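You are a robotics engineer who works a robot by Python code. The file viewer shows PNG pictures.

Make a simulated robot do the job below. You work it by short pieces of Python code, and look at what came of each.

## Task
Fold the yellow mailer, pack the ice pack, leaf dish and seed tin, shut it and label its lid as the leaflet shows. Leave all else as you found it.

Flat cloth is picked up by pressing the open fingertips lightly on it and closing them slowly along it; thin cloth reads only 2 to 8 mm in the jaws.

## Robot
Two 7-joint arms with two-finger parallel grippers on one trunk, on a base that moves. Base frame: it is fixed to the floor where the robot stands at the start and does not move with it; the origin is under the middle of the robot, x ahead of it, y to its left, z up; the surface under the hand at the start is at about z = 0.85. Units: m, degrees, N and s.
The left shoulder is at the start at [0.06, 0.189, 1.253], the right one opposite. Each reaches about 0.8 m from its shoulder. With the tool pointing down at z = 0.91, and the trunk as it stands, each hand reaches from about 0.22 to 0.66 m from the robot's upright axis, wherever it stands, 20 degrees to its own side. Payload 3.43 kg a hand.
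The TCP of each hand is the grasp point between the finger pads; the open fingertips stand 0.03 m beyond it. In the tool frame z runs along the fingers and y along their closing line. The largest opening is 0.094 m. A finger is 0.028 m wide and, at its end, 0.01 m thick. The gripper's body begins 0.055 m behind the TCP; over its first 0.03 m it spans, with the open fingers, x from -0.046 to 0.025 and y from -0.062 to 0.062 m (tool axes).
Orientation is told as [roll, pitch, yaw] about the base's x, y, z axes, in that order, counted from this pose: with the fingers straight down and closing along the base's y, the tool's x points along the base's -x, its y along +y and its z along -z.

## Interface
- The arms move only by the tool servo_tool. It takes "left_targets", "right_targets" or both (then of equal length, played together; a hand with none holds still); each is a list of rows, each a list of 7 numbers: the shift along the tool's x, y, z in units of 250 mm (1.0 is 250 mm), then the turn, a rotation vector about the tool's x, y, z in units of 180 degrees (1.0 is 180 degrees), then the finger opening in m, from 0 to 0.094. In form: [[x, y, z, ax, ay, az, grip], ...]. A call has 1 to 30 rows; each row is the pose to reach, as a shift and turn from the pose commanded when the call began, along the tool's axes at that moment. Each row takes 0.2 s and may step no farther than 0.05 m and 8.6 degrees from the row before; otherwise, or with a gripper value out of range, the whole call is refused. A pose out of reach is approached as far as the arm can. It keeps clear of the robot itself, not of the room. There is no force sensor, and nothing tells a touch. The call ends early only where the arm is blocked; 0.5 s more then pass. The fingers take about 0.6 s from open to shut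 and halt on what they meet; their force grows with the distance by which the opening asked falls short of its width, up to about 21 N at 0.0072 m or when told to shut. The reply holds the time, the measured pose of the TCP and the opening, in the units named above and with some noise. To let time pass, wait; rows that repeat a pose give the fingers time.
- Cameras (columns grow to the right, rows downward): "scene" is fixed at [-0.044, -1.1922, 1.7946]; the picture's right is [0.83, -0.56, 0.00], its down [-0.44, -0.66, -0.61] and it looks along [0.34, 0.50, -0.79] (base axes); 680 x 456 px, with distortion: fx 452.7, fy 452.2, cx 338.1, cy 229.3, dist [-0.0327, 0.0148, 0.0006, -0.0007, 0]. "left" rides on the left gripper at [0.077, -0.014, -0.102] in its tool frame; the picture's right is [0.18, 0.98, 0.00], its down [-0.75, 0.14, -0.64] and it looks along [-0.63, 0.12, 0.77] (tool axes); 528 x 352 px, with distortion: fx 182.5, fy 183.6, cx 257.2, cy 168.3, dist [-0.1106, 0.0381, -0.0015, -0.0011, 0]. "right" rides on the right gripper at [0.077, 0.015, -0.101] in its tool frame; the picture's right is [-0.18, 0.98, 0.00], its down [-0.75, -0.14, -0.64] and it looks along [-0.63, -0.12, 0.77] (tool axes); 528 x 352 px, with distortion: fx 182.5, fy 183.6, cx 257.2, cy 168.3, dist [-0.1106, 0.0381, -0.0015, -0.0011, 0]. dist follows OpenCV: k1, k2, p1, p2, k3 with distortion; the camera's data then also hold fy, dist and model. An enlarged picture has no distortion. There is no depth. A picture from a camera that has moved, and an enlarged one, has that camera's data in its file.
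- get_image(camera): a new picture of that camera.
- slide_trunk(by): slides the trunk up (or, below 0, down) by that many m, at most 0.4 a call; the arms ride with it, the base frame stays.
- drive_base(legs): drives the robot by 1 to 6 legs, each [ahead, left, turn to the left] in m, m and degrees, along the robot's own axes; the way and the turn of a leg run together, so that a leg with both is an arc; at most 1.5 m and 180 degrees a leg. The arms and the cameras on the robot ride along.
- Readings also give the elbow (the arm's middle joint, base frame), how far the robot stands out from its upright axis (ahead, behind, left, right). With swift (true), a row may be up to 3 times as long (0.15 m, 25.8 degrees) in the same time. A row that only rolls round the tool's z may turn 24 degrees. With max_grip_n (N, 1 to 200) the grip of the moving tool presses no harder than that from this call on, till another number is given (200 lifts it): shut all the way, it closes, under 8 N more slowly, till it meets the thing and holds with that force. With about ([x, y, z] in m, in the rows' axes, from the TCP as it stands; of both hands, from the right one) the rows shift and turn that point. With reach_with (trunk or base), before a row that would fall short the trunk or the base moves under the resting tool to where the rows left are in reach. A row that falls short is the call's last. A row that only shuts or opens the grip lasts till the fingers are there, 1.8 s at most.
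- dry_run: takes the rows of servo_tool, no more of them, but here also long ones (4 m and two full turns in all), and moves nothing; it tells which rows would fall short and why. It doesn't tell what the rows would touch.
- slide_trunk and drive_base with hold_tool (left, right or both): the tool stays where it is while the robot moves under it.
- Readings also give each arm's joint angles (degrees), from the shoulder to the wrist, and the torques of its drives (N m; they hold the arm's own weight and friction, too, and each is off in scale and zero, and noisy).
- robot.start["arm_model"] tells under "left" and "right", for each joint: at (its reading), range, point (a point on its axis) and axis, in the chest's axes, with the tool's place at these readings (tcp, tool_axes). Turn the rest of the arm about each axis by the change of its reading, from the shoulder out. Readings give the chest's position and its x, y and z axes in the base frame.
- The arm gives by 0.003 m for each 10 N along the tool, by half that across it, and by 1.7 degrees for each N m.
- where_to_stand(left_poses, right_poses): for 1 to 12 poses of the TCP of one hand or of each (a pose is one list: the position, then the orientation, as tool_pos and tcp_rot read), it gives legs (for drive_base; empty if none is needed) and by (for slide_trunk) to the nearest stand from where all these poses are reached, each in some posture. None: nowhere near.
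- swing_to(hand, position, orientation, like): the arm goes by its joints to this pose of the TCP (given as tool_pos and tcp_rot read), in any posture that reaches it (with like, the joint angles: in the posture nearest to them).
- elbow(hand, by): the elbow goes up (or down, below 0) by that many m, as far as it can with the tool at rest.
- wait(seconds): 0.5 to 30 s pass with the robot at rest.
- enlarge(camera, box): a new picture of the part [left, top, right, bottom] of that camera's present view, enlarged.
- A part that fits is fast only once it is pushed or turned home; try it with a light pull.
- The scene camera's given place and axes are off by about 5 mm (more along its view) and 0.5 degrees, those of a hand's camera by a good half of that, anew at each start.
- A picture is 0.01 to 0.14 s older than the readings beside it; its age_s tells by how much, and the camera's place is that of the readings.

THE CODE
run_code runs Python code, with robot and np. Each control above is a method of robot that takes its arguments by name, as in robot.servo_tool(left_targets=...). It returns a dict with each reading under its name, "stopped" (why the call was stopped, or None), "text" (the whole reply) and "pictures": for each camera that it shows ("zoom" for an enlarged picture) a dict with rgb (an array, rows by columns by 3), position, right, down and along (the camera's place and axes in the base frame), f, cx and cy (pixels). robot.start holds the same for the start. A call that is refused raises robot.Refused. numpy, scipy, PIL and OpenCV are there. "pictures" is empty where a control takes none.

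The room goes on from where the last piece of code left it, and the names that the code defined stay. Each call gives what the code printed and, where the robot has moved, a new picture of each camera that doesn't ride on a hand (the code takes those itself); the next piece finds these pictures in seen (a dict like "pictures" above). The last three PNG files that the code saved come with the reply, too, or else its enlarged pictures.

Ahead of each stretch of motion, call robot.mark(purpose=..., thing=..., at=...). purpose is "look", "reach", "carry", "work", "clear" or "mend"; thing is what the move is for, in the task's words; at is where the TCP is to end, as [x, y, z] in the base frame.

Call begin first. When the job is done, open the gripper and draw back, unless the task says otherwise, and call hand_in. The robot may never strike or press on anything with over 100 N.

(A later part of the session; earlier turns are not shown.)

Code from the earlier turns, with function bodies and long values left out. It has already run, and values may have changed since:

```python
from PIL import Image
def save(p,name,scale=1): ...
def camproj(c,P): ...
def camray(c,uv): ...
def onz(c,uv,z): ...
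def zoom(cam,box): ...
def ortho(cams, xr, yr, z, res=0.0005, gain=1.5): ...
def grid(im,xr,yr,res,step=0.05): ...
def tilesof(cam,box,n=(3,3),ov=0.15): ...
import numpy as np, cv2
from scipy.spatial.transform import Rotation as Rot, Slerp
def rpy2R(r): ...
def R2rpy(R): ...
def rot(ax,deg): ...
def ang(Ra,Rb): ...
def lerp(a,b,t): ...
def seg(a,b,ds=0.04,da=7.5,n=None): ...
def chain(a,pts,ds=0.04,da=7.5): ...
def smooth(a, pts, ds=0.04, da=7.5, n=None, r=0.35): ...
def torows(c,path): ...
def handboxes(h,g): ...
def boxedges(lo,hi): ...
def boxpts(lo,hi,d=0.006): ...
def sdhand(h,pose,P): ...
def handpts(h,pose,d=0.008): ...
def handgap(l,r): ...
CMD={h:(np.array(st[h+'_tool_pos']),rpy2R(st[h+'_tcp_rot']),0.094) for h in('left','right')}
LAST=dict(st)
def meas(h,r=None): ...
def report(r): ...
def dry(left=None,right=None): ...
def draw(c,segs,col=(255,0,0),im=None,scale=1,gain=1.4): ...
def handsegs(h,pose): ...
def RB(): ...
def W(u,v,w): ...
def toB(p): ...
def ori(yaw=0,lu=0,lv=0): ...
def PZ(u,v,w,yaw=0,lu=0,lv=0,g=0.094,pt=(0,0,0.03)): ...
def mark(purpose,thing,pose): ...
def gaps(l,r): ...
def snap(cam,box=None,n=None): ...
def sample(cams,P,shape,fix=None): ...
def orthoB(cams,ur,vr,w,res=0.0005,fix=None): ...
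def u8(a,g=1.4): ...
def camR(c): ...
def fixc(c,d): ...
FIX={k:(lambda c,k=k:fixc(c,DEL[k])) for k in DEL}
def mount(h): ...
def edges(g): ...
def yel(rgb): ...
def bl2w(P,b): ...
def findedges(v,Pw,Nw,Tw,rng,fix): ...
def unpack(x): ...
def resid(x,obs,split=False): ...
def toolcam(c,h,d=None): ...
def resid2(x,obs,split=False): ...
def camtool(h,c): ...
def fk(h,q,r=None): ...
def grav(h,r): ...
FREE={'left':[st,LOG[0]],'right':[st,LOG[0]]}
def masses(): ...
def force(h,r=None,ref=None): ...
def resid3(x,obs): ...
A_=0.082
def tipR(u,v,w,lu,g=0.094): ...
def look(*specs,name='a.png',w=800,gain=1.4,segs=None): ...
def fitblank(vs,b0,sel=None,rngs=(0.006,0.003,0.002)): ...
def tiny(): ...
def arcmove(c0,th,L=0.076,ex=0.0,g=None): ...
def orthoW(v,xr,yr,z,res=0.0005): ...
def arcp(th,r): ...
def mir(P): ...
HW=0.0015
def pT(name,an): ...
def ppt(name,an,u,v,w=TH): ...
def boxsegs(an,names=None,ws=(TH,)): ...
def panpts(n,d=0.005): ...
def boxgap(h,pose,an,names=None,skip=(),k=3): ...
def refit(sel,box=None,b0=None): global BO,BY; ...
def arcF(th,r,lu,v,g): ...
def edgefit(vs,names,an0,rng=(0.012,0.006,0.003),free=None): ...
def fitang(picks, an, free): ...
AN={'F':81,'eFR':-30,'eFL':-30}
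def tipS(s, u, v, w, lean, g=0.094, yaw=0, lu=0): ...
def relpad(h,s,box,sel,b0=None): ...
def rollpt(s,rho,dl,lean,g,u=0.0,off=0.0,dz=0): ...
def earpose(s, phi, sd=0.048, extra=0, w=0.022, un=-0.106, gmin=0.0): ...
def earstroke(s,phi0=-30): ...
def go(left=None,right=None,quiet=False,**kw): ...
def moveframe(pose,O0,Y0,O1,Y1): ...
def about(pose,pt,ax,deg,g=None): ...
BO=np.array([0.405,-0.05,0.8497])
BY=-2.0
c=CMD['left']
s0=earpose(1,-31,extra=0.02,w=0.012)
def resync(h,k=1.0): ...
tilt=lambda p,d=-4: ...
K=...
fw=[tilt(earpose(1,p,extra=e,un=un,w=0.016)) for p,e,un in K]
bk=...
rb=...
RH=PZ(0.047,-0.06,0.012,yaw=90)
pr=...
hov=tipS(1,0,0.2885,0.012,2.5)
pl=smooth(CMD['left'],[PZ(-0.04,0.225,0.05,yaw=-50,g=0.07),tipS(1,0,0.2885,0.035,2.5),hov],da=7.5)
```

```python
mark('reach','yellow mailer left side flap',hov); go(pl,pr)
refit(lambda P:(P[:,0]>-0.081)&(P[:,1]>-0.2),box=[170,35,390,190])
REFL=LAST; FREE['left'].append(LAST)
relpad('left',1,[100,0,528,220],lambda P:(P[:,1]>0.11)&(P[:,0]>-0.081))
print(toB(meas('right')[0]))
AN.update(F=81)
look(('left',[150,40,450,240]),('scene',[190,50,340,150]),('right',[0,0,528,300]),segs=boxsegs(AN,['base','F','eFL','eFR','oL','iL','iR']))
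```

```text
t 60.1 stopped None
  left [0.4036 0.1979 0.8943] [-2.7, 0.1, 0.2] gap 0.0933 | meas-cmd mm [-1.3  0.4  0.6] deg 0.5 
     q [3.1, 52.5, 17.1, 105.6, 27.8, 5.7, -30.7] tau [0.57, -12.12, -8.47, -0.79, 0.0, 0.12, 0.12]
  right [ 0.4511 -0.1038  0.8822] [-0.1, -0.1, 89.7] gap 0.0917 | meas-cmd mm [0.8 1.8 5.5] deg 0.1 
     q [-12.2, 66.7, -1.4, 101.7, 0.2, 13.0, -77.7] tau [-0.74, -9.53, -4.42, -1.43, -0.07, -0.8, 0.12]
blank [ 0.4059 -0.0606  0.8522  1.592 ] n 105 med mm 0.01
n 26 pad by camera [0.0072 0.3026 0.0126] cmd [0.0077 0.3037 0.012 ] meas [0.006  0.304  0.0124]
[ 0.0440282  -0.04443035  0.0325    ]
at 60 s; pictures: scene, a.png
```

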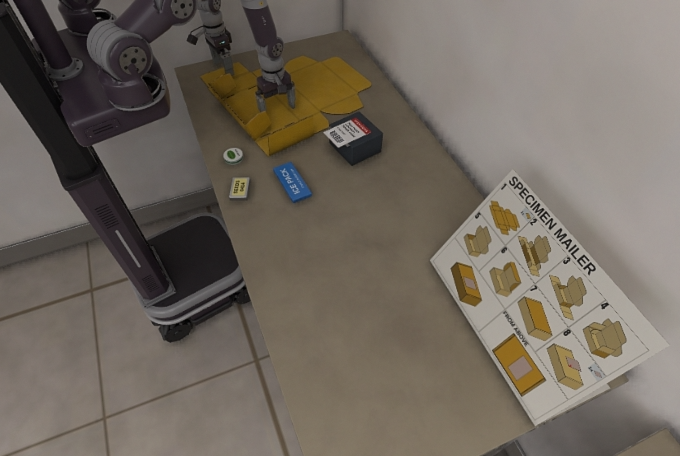

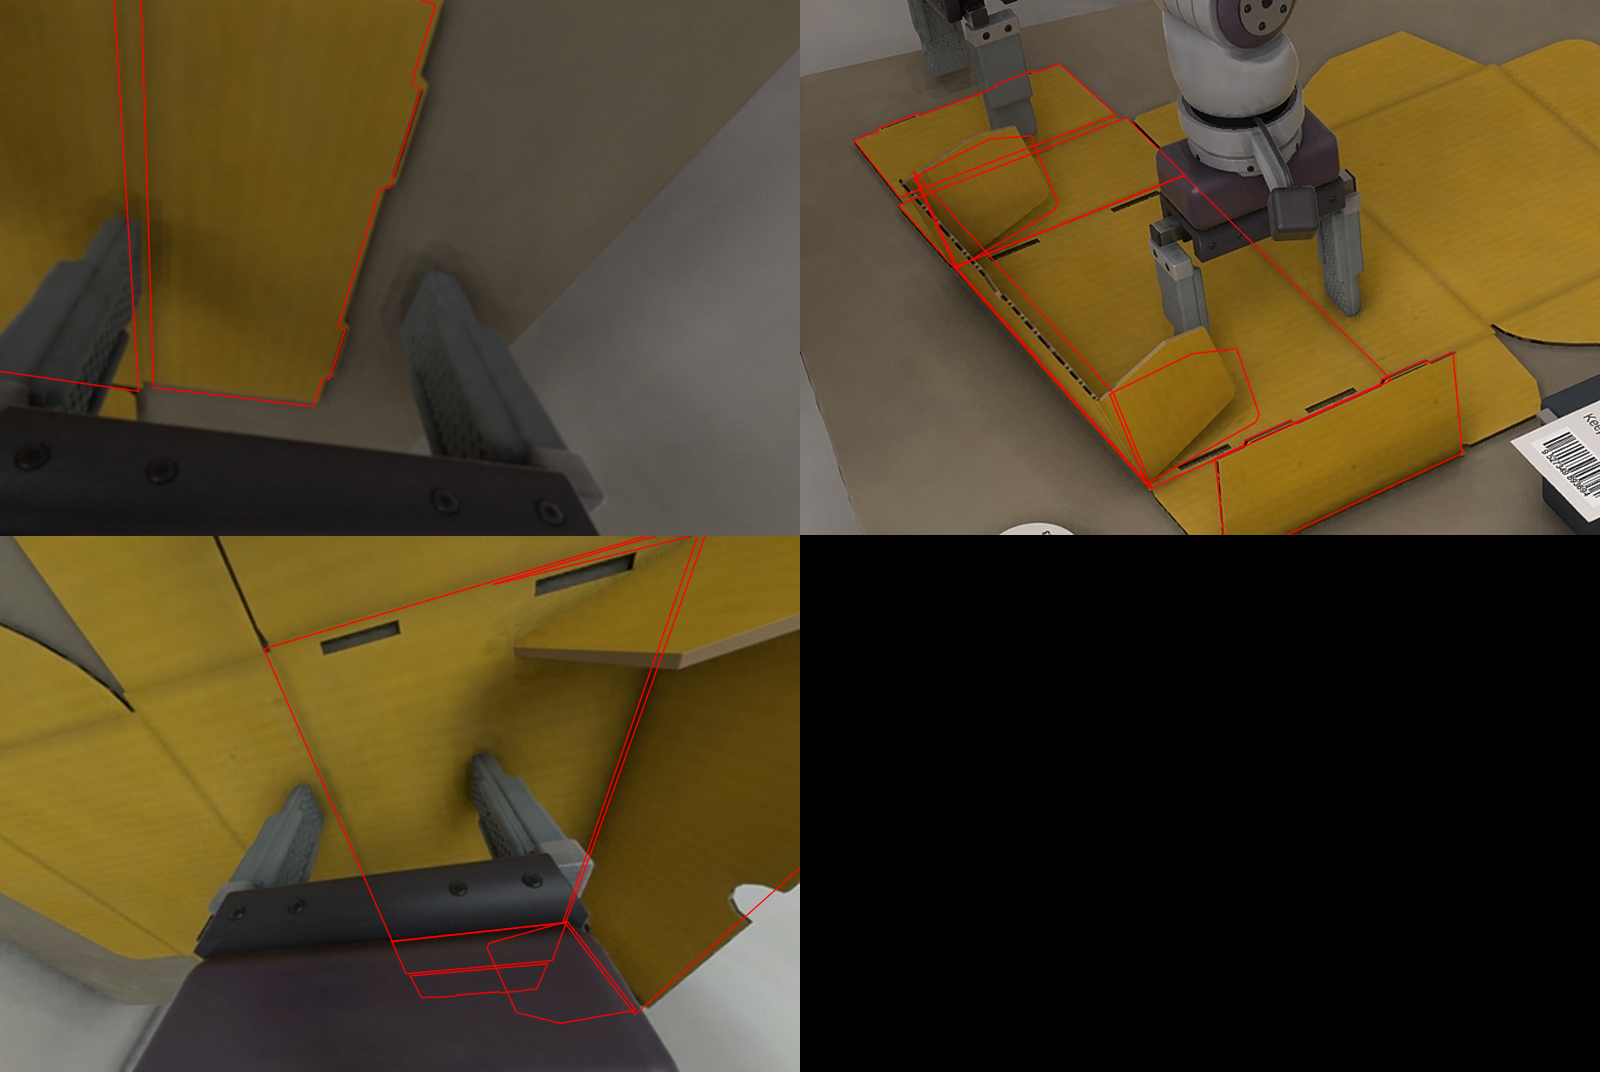

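```python
LOOK=[]
def look(*specs,name='a.png',w=800,gain=1.4,segs=None):
    ims=[]; LOOK.clear()
    for i,(cam,box) in enumerate(specs):
        z=zoom(cam,box) if box else robot.get_image(camera=cam)['pictures'][cam]
        sc=w/z['rgb'].shape[1]; ims.append(draw(FIX[cam](z),segs or [],scale=sc,gain=gain if cam=='scene' else 1.3)); LOOK.append([FIX[cam](z),sc])
    h=max(i.shape[0] for i in ims); ims=[np.pad(i,((0,h-i.shape[0]),(0,w-i.shape[1]),(0,0))) for i in ims]
    for i,l in enumerate(LOOK): l.append(np.array([(i%2)*w,(i//2)*h]))
    if len(ims)>2 and len(ims)%2: ims.append(ims[0]*0)
    Image.fromarray(np.vstack([np.hstack(ims[i:i+2]) for i in range(0,len(ims),2)])).save(name)
def pk(i,x,y): c,sc,o=LOOK[i]; return c,(np.array([x,y])-o+0.5)/sc-0.5
look(('left',[150,40,450,240]),('scene',[190,50,340,150]))
AN.update(fitang([pk(1,1166,340)+('eFR',(-.1527,-.174,.0015)),pk(1,1203,328)+('eFR',(-.140,-.1994,.0015)),pk(1,1099,398)+('F',(-.158,-.1235,.0015)),pk(1,985,133)+('eFL',(-.1527,.174,.0015)),pk(1,1015,128)+('eFL',(-.140,.1994,.0015))],AN,['F','eFR','eFL']))
CMD['left']=(CMD['left'][0]+[-0.0007,0,0.0006],)+CMD['left'][1:]
pl=[tipS(1,0,0.293,0.010,2.5),tipS(1,0,0.288,0.003,2.5),tipS(1,0,0.2872,-0.002,2.5),tipS(1,0,0.2835,-0.002,2.5),tipS(1,0,0.2805,-0.002,2.5)]
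pl+=[rollpt(1,r,dl,l,0.094,off=0.0005) for r,dl,l in[(3,.0045,2.5),(13,.0065,2.5),(27,.0085,4),(42,.0105,8),(56,.012,13),(68,.013,17)]]
mark('work','yellow mailer left side flap',pl[-1]); go(pl)
print(force('left',ref=REFL))
refit(lambda P:(P[:,0]>-0.081)&(np.abs(P[:,1])<0.2),box=[170,35,390,190])
AN.update(sL=33,iL=33)
look(('left',[130,0,460,220]),('scene',[190,35,310,115]),segs=boxsegs(AN,['iL','oL','sL','eBL']))
```

```text
{'F': np.float64(77.6), 'eFR': np.float64(106.9), 'eFL': np.float64(85.1)} [ 0.2  0.4 -0.  -0.5  1.8 -0.1 -3.2  0.9  1.6  0.1]
t 62.7 stopped None
  left [0.398  0.1405 0.958 ] [-15.6, 0.1, 2.2] gap 0.094 | meas-cmd mm [-2.4  4.   4.6] deg 1.5 
     q [0.9, 32.2, 34.4, 100.7, 52.1, 19.8, -49.1] tau [-3.11, -8.29, -8.45, -2.81, 0.69, 1.1, -0.1]
  right [ 0.4514 -0.104   0.8822] [-0.1, 0.0, 89.7] gap 0.0915 | meas-cmd mm [1.1 1.6 5.5] deg 0.1 
     q [-12.1, 66.9, -1.5, 101.3, -0.1, 13.3, -77.6] tau [-1.79, -9.34, -4.26, -0.59, 0.21, -0.15, 0.05]
[-5.  12.4 12.2]
blank [ 0.4076 -0.0697  0.8522  2.1087] n 93 med mm 0.02
at 63 s; pictures: scene, a.png
```

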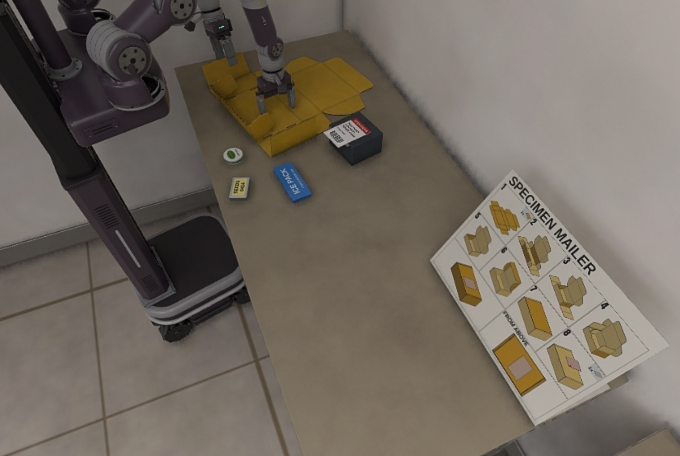

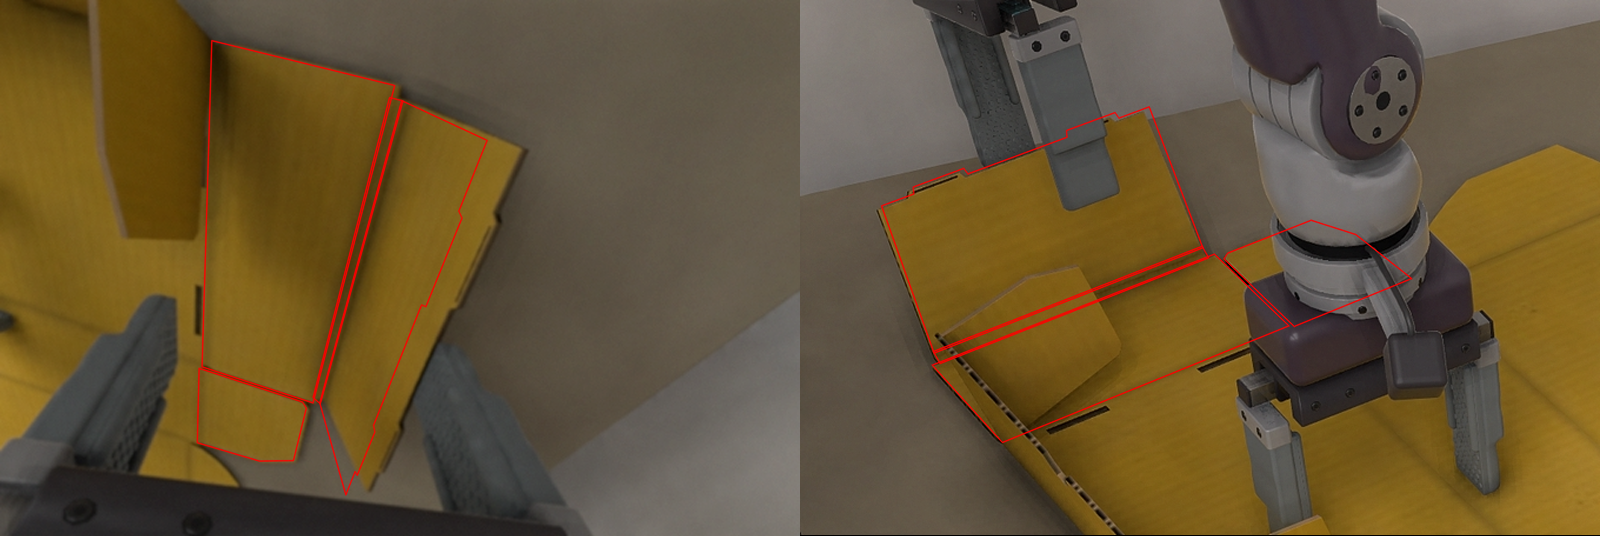

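```python
print(toB(CMD['left'][0]+CMD['left'][1]@[0,.047,.03]),ppt('iL',{'sL':30,'iL':30},0,.2839,0))
u0=toB(CMD['left'][0])[0]
fw=[rollpt(1,r,dl,l,g,u=u0) for r,dl,l,g in[(72,.0055,22,.094),(86,.005,27,.094),(100,.006,30,.094),(114,.009,28,.094),(128,.015,22,.094),(142,.021,15,.09),(157,.025,8,.085),(171,.026,2,.085),(183,.026,0,.085),(184,.026,0,.085)]]
bk=[rollpt(1,r,dl,l,g,off=0.001,u=u0+du) for r,dl,l,g,du in[(170,.025,0,.085,0),(148,.023,2,.085,0),(122,.019,2.5,.09,0.002),(97,.014,2.5,.094,0.012)]]
AN.update(sL=47,iL=47)
hov=tipS(1,0.113,0.204,0.012,2.5)
ap=smooth(bk[-1],[tipS(1,0.06,0.224,0.07,2.5),tipS(1,0.113,0.222,0.05,2.5),hov],ds=0.03)
print([boxgap('left',p,AN,['eFL','F'],k=1)[0][0] for p in fw+bk+ap],[boxgap('left',p,AN,['iL'],k=1)[0][0] for p in ap],gaps(fw+bk+ap,[CMD['right']])); print(dry(fw+bk+ap))
```

```text
[0.00064995 0.24244545 0.06131607] [0.         0.24721122 0.06842248]
[34.3, 43.4, 48.0, 47.0, 40.2, 33.7, 29.1, 25.8, 16.1, 15.2, 25.0, 32.2, 38.4, 25.1, 32.4, 56.2, 82.1, 101.5, 78.2, 65.5] [3.8, 15.2, 18.0, 21.8, 21.3, 20.5] (np.float64(0.0439), 'body', 8)
every row is in reach
at 63 s; pictures: scene
```

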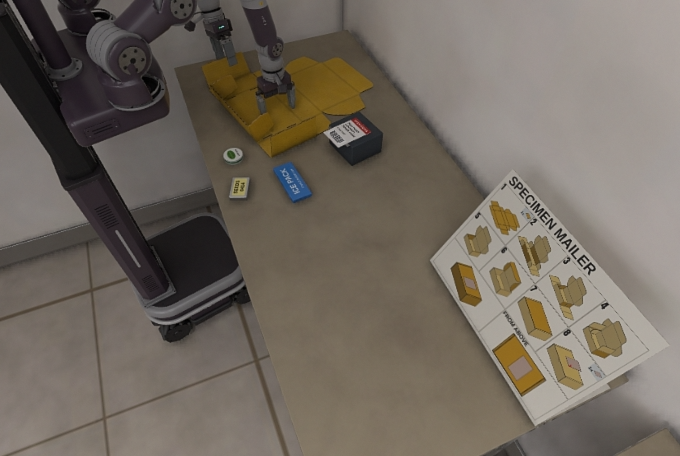

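```python
mark('work','yellow mailer left side flap',fw[-1]); go(fw[:-1])
print(force('left',ref=REFL))
O0,Y0=BO.copy(),BY
refit(lambda P:(P[:,0]>-0.081)&(np.abs(P[:,1])<0.2),box=[170,35,390,190])
A2=dict(AN,sL=91,iL=91)
look(('left',[130,0,460,220]),('scene',[190,35,310,115]),segs=boxsegs(A2,['iL','oL','sL','eBL']))
```

```text
t 65.0 stopped None
  left [0.404  0.0426 0.8884] [0.3, -0.1, 2.3] gap 0.0852 | meas-cmd mm [0.2 0.3 1.2] deg 0.4 
     q [-23.2, 63.4, 0.4, 107.8, -2.0, 8.4, 27.5] tau [-0.25, -12.72, -7.41, -1.05, 0.17, -0.22, 0.11]
  right [ 0.4514 -0.104   0.8822] [-0.1, -0.2, 89.7] gap 0.0915 | meas-cmd mm [1.1 1.6 5.5] deg 0.2 
     q [-12.2, 66.7, -1.4, 101.6, 0.3, 13.0, -77.8] tau [0.1, -8.93, -4.42, -1.11, -0.13, -0.52, 0.12]
[0.6 2.3 3.3]
blank [ 0.4076 -0.0697  0.8522  2.1029] n 81 med mm 0.02
at 65 s; pictures: scene, a.png
```

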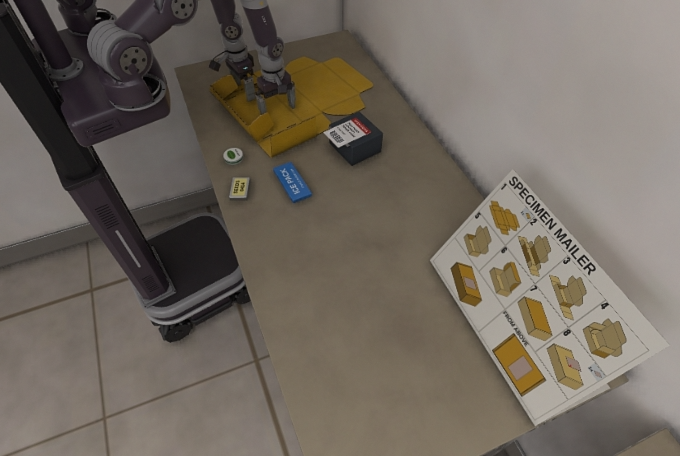

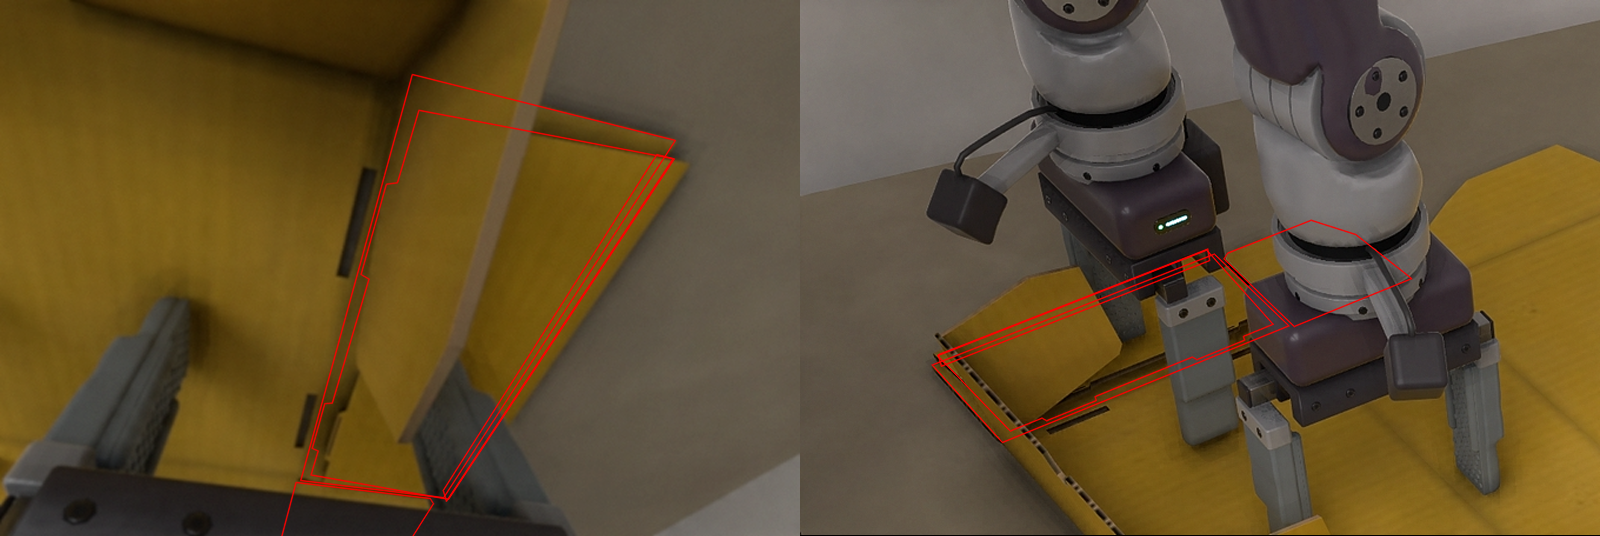

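```python
mark('reach','yellow mailer back left ear',hov); go(bk+ap)
REFL=LAST
refit(lambda P:(P[:,0]>-0.081)&(np.abs(P[:,1])<0.2),box=[170,35,390,190])
relpad('left',1,[100,0,528,220],lambda P:(P[:,1]>0.11)&(P[:,1]<0.2)&(P[:,0]>-0.081))
look(('left',[130,0,460,220]),('scene',[190,35,310,115]),segs=boxsegs(AN,['iL','oL','sL','eBL']))
```

```text
t 67.3 stopped None
  left [0.5143 0.0939 0.8952] [-2.6, 0.0, 2.3] gap 0.0936 | meas-cmd mm [-0.4  1.2  1.5] deg 0.2 
     q [-10.7, 71.0, -3.6, 86.3, 5.8, 25.7, 7.8] tau [0.54, -15.73, -10.05, -2.28, 0.16, -0.03, 0.03]
  right [ 0.4514 -0.104   0.8822] [-0.1, -0.2, 89.7] gap 0.0915 | meas-cmd mm [1.1 1.6 5.5] deg 0.2 
     q [-12.2, 66.6, -1.4, 101.8, 0.2, 12.9, -77.8] tau [-0.06, -8.36, -4.83, -1.46, -0.04, -0.38, 0.1]
blank [ 0.4076 -0.0697  0.8522  2.1014] n 89 med mm 0.04
n 20 pad by camera [0.1124 0.205  0.0136] cmd [0.113 0.204 0.012] meas [0.1124 0.2051 0.0134]
at 67 s; pictures: scene, a.png
```

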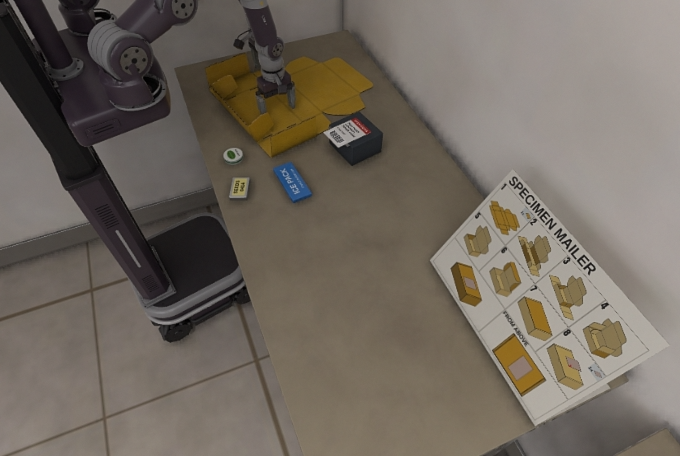

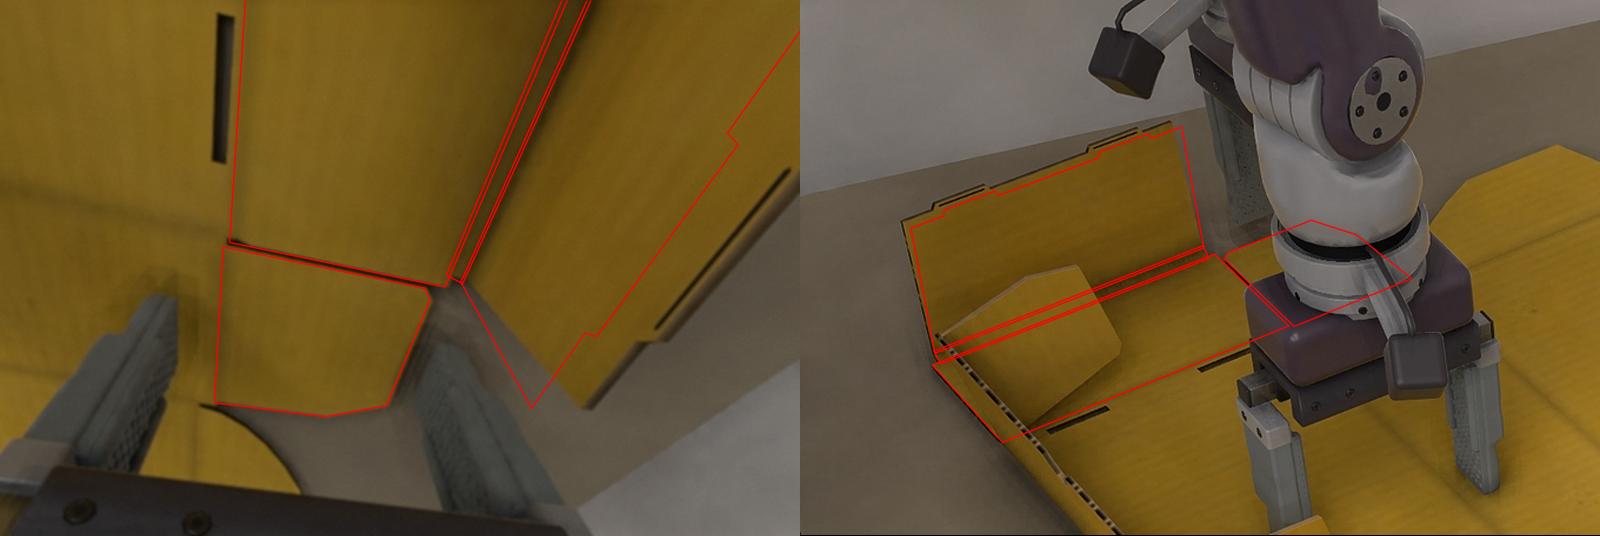

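```python
AN.update(sL=35,iL=51)
resync('left')
def earB(s,th,dl,lean,g,u=0.113,off=0.0,yaw=0):
    n='eB'+('L' if s>0 else 'R'); p=ppt(n,{n:th},u,s*(0.1994-dl),-off); return tipS(s,p[0],p[1],p[2],lean,g,yaw=yaw)
def earlift(s,u=0.113):
    P=[tipS(s,u,s*0.2035,0.004,2.5),tipS(s,u,s*0.2027,-0.002,2.5),tipS(s,u,s*0.199,-0.002,2.5),tipS(s,u,s*0.196,-0.002,2.5)]
    return P+[earB(s,r,dl,l,0.094,u,off=0.0005) for r,dl,l in[(3,.0044,2.5),(13,.0062,2.5),(27,.0078,4),(42,.0088,8),(56,.009,13),(68,.009,19)]]
pl=earlift(1); print(dry(pl))
mark('work','yellow mailer back left ear',pl[-1]); go(pl)
print(force('left',ref=REFL))
refit(lambda P:(P[:,0]>-0.081)&(np.abs(P[:,1])<0.2),box=[170,35,390,190])
AN.update(eBL=62)
look(('left',[130,0,460,220]),('scene',[190,35,310,115]),segs=boxsegs(AN,['iL','oL','sL','eBL']))
```

```text
resync left [-0.3  1.1  1.6]
every row is in reach
t 69.9 stopped None
  left [0.5155 0.0502 0.9554] [-19.2, 0.1, 2.0] gap 0.0938 | meas-cmd mm [-0.8  0.7 -1.7] deg 0.2 
     q [-9.1, 62.3, -2.1, 90.3, 38.2, 31.4, -22.1] tau [0.58, -14.71, -10.61, -3.14, 0.3, 0.24, 0.12]
  right [ 0.4514 -0.1048  0.8824] [-0.1, -0.1, 89.6] gap 0.092 | meas-cmd mm [1.1 0.8 5.7] deg 0.2 
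     q [-12.2, 66.6, -1.4, 101.8, 0.0, 12.9, -77.4] tau [-1.01, -9.5, -4.72, -1.27, -0.17, -0.79, 0.0]
[-0.7  0.8  0.1]
blank [ 0.4071 -0.0738  0.8522  1.7406] n 87 med mm 0.02
at 70 s; pictures: scene, a.png
```

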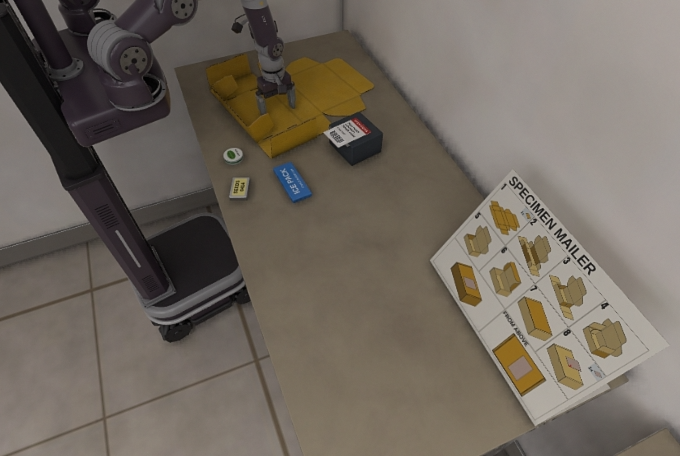

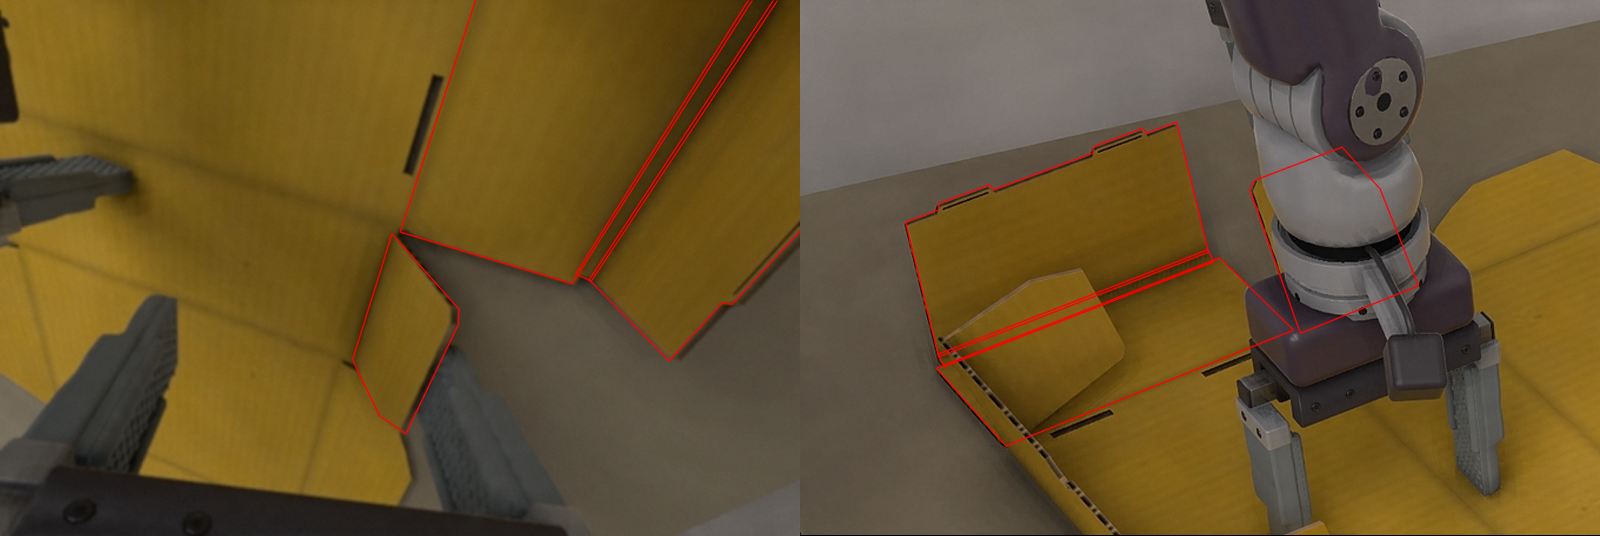

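```python
def earcrease(s,u=0.113,yw=15):
    fw=[earB(s,r,dl,l,g,u,yaw=-s*y*yw) for r,dl,l,g,y in[(76,.008,20,.09,0),(91,.012,17,.08,0),(106,.017,12,.07,0.1),(122,.021,7,.06,.3),(138,.023,3,.05,.6),(153,.024,0,.045,.9),(164,.024,0,.045,1),(169,.024,0,.045,1),(169,.024,0,.045,1),(169,.024,0,.045,1)]]
    bk=[earB(s,r,dl,0,g,u,off=0.001,yaw=-s*y*yw) for r,dl,g,y in[(155,.023,.045,.9),(133,.021,.045,.6),(110,.018,.05,.3),(90,.012,.05,0)]]
    return fw,bk
fw,bk=earcrease(1)
AN.update(eBL=90)
LH=PZ(0.02,0.05,0.012,g=0.06)
pl=smooth(bk[-1],[tipS(1,0.11,0.132,0.112,0,0.06),PZ(0.025,0.05,0.11,g=0.06),LH],ds=0.035)+[PZ(0.02,0.05,0.002,g=0.06),PZ(0.02,0.05,-0.003,g=0.06)]
c=CMD['right']; hov=tipS(-1,0.113,-0.204,0.012,2.5)
pr=smooth(c,[(c[0]+[0,-0.005,0.06],c[1],0.094),PZ(0.085,-0.13,0.115,yaw=40),tipS(-1,0.113,-0.204,0.075,2.5),hov],da=8)
pl=[pl[0]]+pl
print(len(pl),len(pr),gaps(fw+bk,[c]),gaps(pl,pr),[boxgap('left',p,AN,['eBL','eFL','iL'],k=1)[0][0] for p in pl],[boxgap('right',p,AN,['eFR','iR'],k=1)[0][0] for p in pr]); print(dry(fw+bk),dry(pl,pr))
```

```text
11 15 (np.float64(-0.0007), 'body2', 6) (np.float64(0.0437), 'body', 0) [5.2, 5.2, 30.3, 32.8, 45.4, 50.9, 44.0, 38.7, 36.6, 33.5, 32.0] [49.4, 47.4, 42.1, 40.1, 42.4, 49.5, 59.0, 51.5, 44.4, 36.9, 30.2, 25.5, 23.1, 21.4, 20.4]
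every row is in reach every row is in reach
at 70 s; pictures: scene
```

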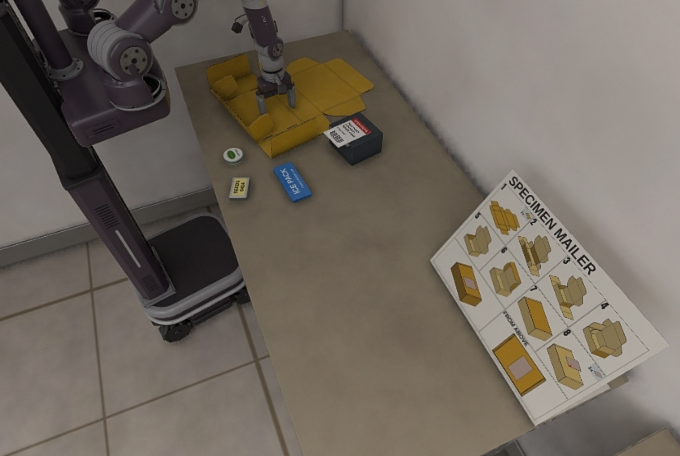

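```python
def earcrease(s,u=0.113,yw=0):
    fw=[earB(s,r,dl,l,g,u,yaw=-s*y*yw) for r,dl,l,g,y in[(76,.008,20,.09,0),(91,.012,18,.08,0),(106,.018,16,.065,0.1),(122,.023,15,.05,.3),(138,.027,14,.04,.6),(153,.029,14,.035,.9),(164,.029,14,.035,1),(168,.029,14,.035,1),(168,.029,14,.035,1),(168,.029,14,.035,1)]]
    bk=[earB(s,r,dl,l,g,u,off=0.001,yaw=-s*y*yw) for r,dl,l,g,y in[(155,.028,13,.035,.9),(133,.025,10,.04,.6),(110,.02,5,.05,.3),(90,.012,0,.05,0)]]
    return fw,bk
fw,bk=earcrease(1)
print(gaps(fw+bk,[c]),[boxgap('left',p,dict(AN,eBL=a),['eBL'],k=1)[0] for p,a in zip(fw,[76,91,106,122,138,153,164,168])])
if gaps(fw+bk,[c])[0]>0.012:
    mark('work','yellow mailer back left ear',fw[-1]); r=go(fw+bk,quiet=True)
    if not r['stopped']:
        mark('reach','yellow mailer back right ear',hov); go(pl[1:],pr); REFR=LAST
        refit(lambda P:(P[:,0]>-0.081)&(np.abs(P[:,1])<0.2),box=[170,35,390,190])
        relpad('right',-1,[100,0,528,220],lambda P:(P[:,1]<-0.11)&(P[:,1]>-0.2)&(P[:,0]>-0.081))
    look(('right',[60,0,390,220]),('scene',[190,35,370,155]),segs=boxsegs(AN,['iR','oR','eBR','eBL','eFR','eFL','F']))
```

```text
(np.float64(0.0264), 'body', 7) [(0.1, 'eBL', 'f+t'), (0.0, 'eBL', 'f+t'), (0.6, 'eBL', 'f+t'), (0.8, 'eBL', 'f+t'), (0.1, 'eBL', 'f+t'), (0.7, 'eBL', 'f+t'), (0.1, 'eBL', 'f+t'), (-0.3, 'eBL', 'f+t')]
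t 76.5 stopped None
  left [ 0.4277 -0.0238  0.8827] [0.0, 0.0, 1.9] gap 0.0594 | meas-cmd mm [ 2.1 -0.6  6. ] deg 0.2 
     q [-30.1, 65.9, 3.8, 91.8, 0.2, 18.5, 31.8] tau [0.51, -7.18, -5.4, -1.68, 0.03, -1.01, 0.07]
  right [ 0.5235 -0.2286  0.894 ] [3.0, -0.1, 1.9] gap 0.0921 | meas-cmd mm [-1.4  0.   0.3] deg 0.5 
     q [6.1, 71.4, -3.3, 84.5, 6.2, 27.8, -13.5] tau [0.09, -16.36, -9.3, -3.16, 0.01, -0.2, 0.0]
blank [ 0.4069 -0.0739  0.8522  1.7484] n 63 med mm 0.01
n 20 pad by camera [ 0.1135 -0.2031  0.0125] cmd [ 0.1131 -0.2039  0.012 ] meas [ 0.112  -0.2036  0.0119]
at 76 s; pictures: scene, a.png
```

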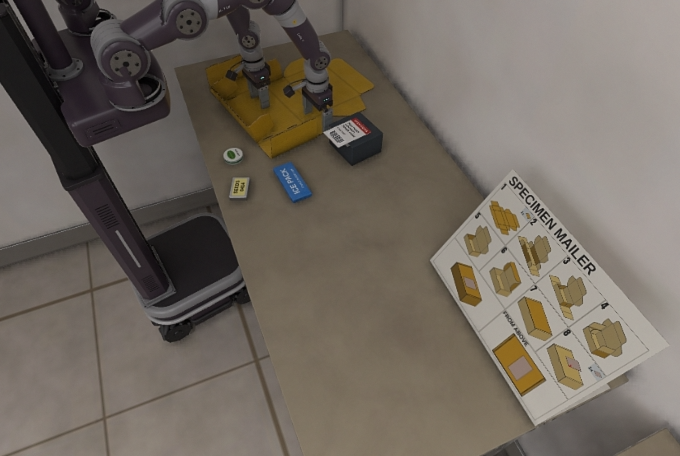

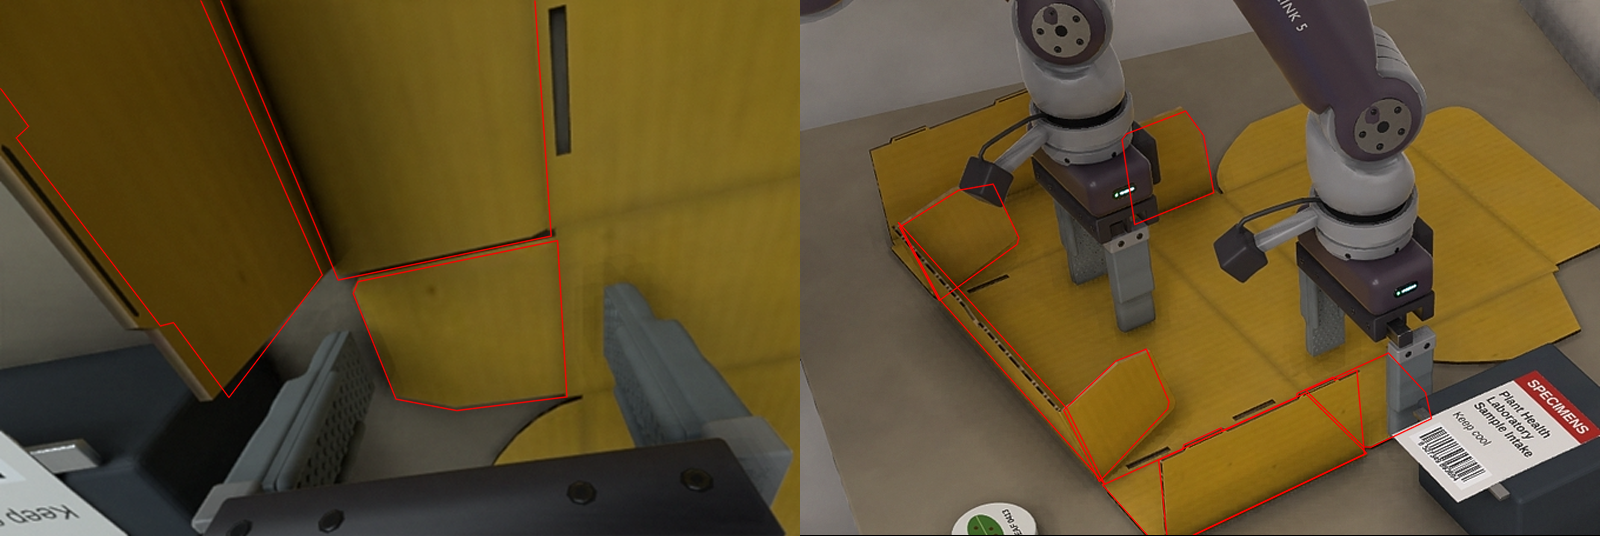

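```python
pr=earlift(-1); print(dry(right=pr))
mark('work','yellow mailer back right ear',pr[-1]); go(right=pr)
print(force('right',ref=REFR))
refit(lambda P:(P[:,0]>-0.081)&(np.abs(P[:,1])<0.2),box=[170,35,390,190])
AN.update(eBR=62)
look(('right',[60,0,390,220]),('scene',[250,75,370,155]),segs=boxsegs(AN,['oR','eBR']))
```

```text
every row is in reach
t 79.1 stopped None
  left [ 0.4282 -0.024   0.8827] [0.0, -0.2, 2.2] gap 0.059 | meas-cmd mm [ 2.6 -0.8  6. ] deg 0.5 
     q [-30.0, 66.0, 3.8, 91.6, 0.1, 18.5, 32.0] tau [-0.22, -7.5, -4.56, -0.75, 0.1, -0.81, -0.08]
  right [ 0.525  -0.1885  0.9622] [17.5, -0.7, 2.1] gap 0.0924 | meas-cmd mm [ 1.6 -3.   5.1] deg 1.7 
     q [7.4, 62.8, -3.2, 88.3, 28.9, 38.0, -33.5] tau [-3.15, -8.6, -3.49, 0.15, 0.92, 1.34, 0.28]
[ 3.  -8.7 12.3]
blank [ 0.4074 -0.0716  0.8522  2.2965] n 61 med mm 0.02
at 79 s; pictures: scene, a.png
```

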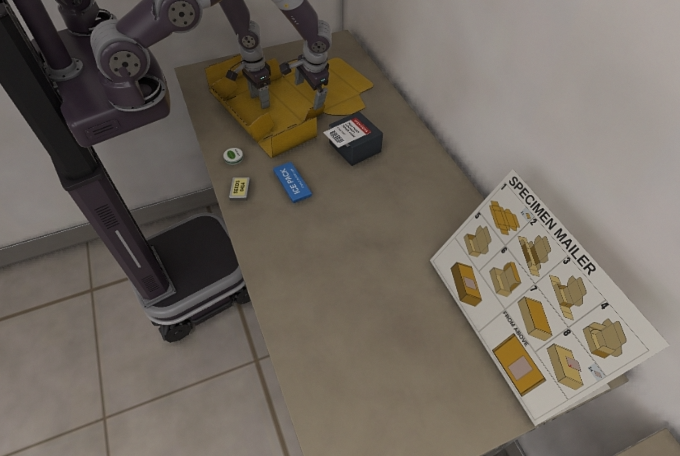

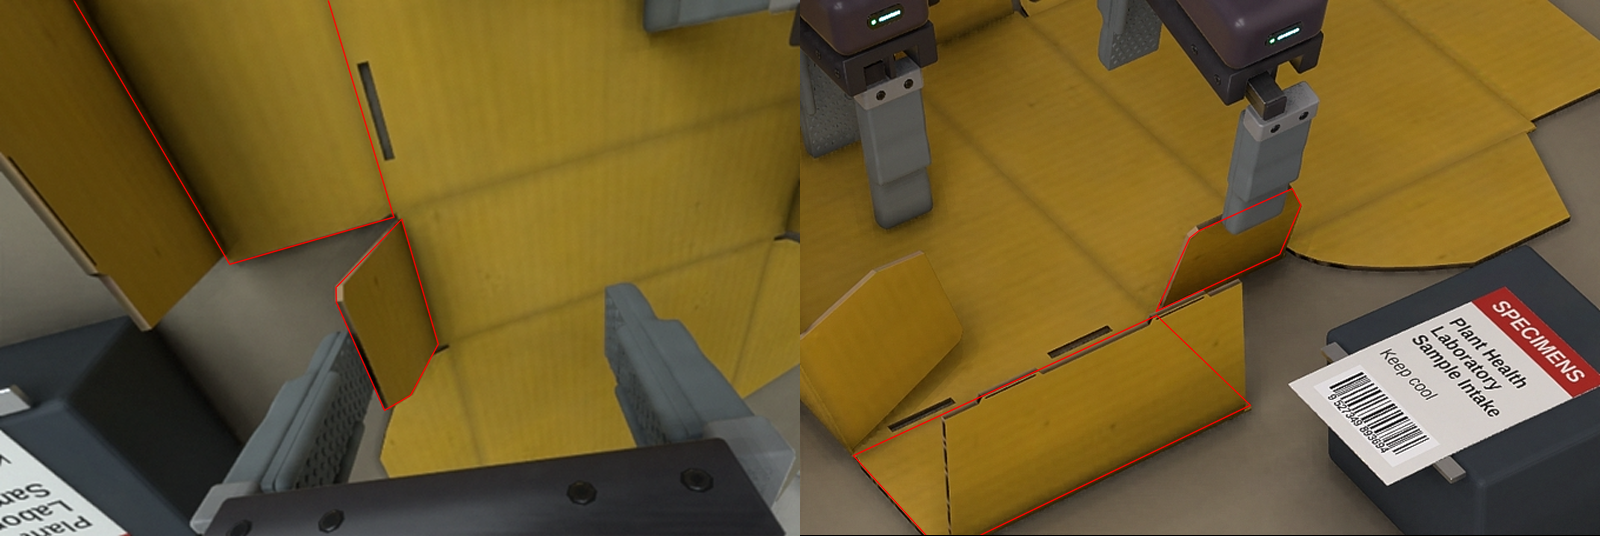

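```python
fw=[earB(-1,r,dl,l,g) for r,dl,l,g in[(74,.0055,23,.09),(87,.0052,28,.085),(100,.006,30,.075),(114,.009,28,.065),(128,.015,22,.05),(142,.021,17,.04),(155,.026,14,.035),(164,.028,14,.035),(168,.029,14,.035),(168,.029,14,.035)]]
bk=[earB(-1,r,dl,l,g,u,off=0.001) for r,dl,l,g,u in[(155,.028,13,.035,.113),(133,.025,10,.04,.113),(110,.02,5,.04,.115),(88,.014,0,.04,.125)]]
def pushB(th,lu,back=0.0,v=-0.125,b=0.042):
    p=ppt('eBR',{'B':th,'eBR':90},0.082+0.0713+back,-0.1225-b,0.0015); return PZ(p[0],v,p[2],lu=lu,g=0.0,pt=(0.014,0,0.03))
AN.update(eBR=87)
p0=pushB(0,0,0.008)
ap=[tipS(-1,0.15,-0.133,0.062,0,0.03),tipS(-1,0.172,-0.133,0.056,0,0.018),(p0[0]+RB()@[0.003,0,0.004],p0[1],0.0),p0]
print(gaps([CMD['left']],fw+bk+ap),[boxgap('right',p,AN,['eBR'],k=1)[0][0] for p in ap]); print(dry(right=fw+bk+ap))
mark('work','yellow mailer back right ear',fw[-1]); r=go(right=fw+bk,quiet=True)
if not r['stopped']:
    mark('reach','yellow mailer back wall',p0); go(right=ap)
refit(lambda P:(P[:,0]>-0.081)&(np.abs(P[:,1])<0.2),box=[170,35,390,190])
look(('right',[100,0,430,220]),('scene',[250,75,370,155]),segs=boxsegs(AN,['oR','eBR']))
```

```text
(np.float64(0.0494), 'body2', 7) [5.0, 8.8, 11.3, 8.0]
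every row is in reach
t 83.4 stopped None
  left [ 0.4288 -0.0252  0.882 ] [-0.1, -0.2, 2.2] gap 0.059 | meas-cmd mm [ 3.2 -2.   5.3] deg 0.5 
     q [-30.1, 65.9, 3.8, 91.7, 0.1, 18.4, 32.1] tau [0.42, -7.28, -4.77, -0.75, 0.0, -0.71, -0.04]
  right [ 0.5878 -0.1891  0.9232] [0.3, -0.2, 2.4] gap 0.0001 | meas-cmd mm [0.2 0.4 0. ] deg 0.4 
     q [0.1, 77.3, -7.0, 66.4, 0.4, 43.1, -2.7] tau [-0.01, -17.76, -10.54, -4.11, -0.07, -0.22, 0.04]
blank [ 0.4078 -0.0718  0.8522  2.4079] n 63 med mm 0.01
at 83 s; pictures: scene, a.png
```

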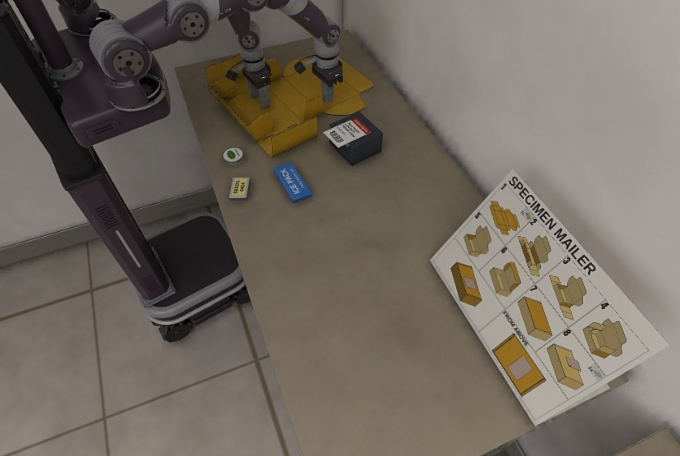

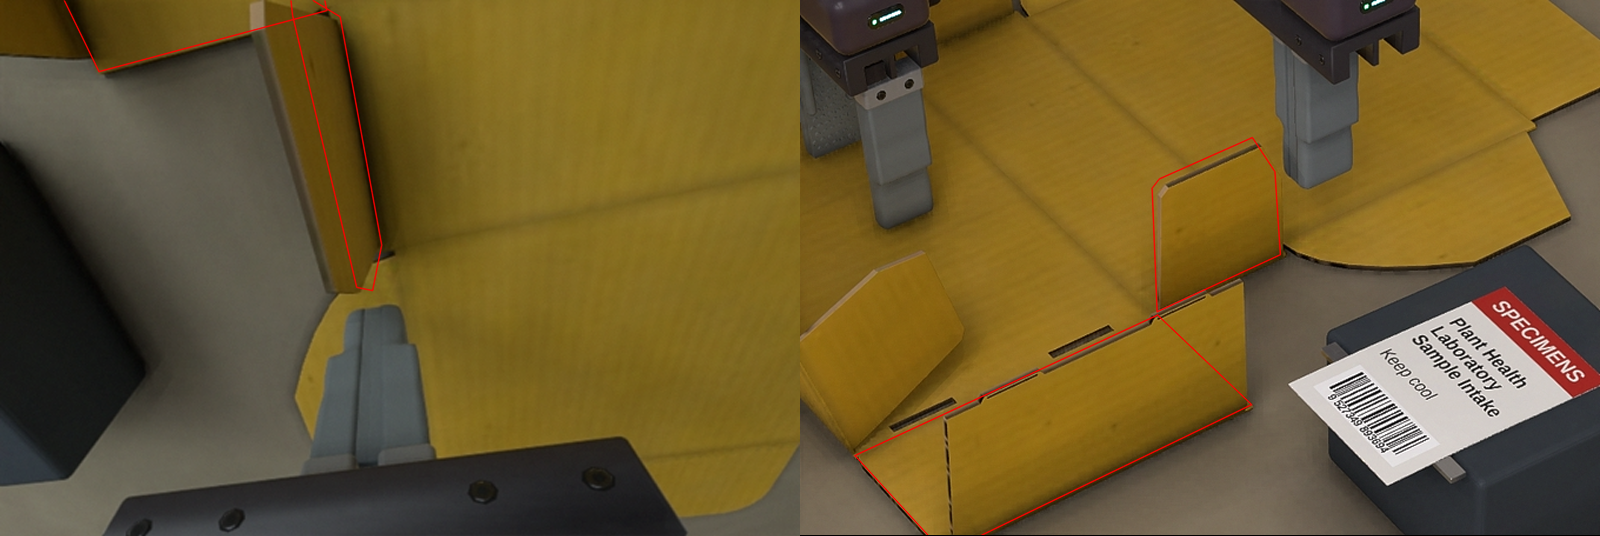

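```python
AN.update(eBR=83,eBL=88)
K=[(0,0,-.001),(4,0,-.002),(12,2,-.002),(23,5,-.002),(35,9,-.002),(47,13,-.002),(59,17,-.002),(70,20,-.002),(80,23,-.002),(87,24,-.002),(91,24,-.003)]
pr=[pushB(th,lu,b,v=-0.1275) for th,lu,b in K]
print([boxgap('right',p,dict(AN,B=k[0]),['lid','wR','T','iR','eFR','F'],k=1)[0][0] for p,k in zip(pr,K)],min(boxgap('left',CMD['left'],dict(AN,B=k[0]),['lid','B','eBL','wL'],k=1) for k in K),gaps([CMD['left']],pr)); print(dry(right=pr))
mark('work','yellow mailer back wall',pr[-1]); go(right=pr)
print(force('right',ref=REFR))
AN.update(B=90)
look(('right',[100,0,430,220]),('scene',[190,0,400,165]),('left',[130,0,528,265]),segs=boxsegs(AN,['base','eBR','eBL','B','lid','wR','wL','T']))
```

```text
[40.5, 38.6, 35.7, 31.9, 28.2, 24.9, 21.8, 19.1, 17.0, 15.6, 14.8] [(11.0, 'lid', 'motor')] (np.float64(0.0763), 'body2', 10)
every row is in reach
t 86.3 stopped None
  left [ 0.427  -0.0244  0.8825] [-0.1, -0.2, 1.9] gap 0.0592 | meas-cmd mm [ 1.4 -1.2  5.8] deg 0.3 
     q [-30.0, 66.3, 3.7, 91.2, -0.2, 18.6, 32.1] tau [-0.69, -7.78, -3.93, 0.8, 0.33, 0.05, 0.09]
  right [ 0.4528 -0.1988  0.9707] [-0.1, -26.0, 2.2] gap 0.0001 | meas-cmd mm [ 0.3 -1.3 18.8] deg 2.0 
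     q [2.3, -3.9, 91.7, 64.2, 39.8, 2.8, -43.9] tau [-1.12, 8.17, 8.02, 5.92, -0.33, 3.04, 0.05]
[-9.5 -3.6 52.2]
at 86 s; pictures: scene, a.png
```

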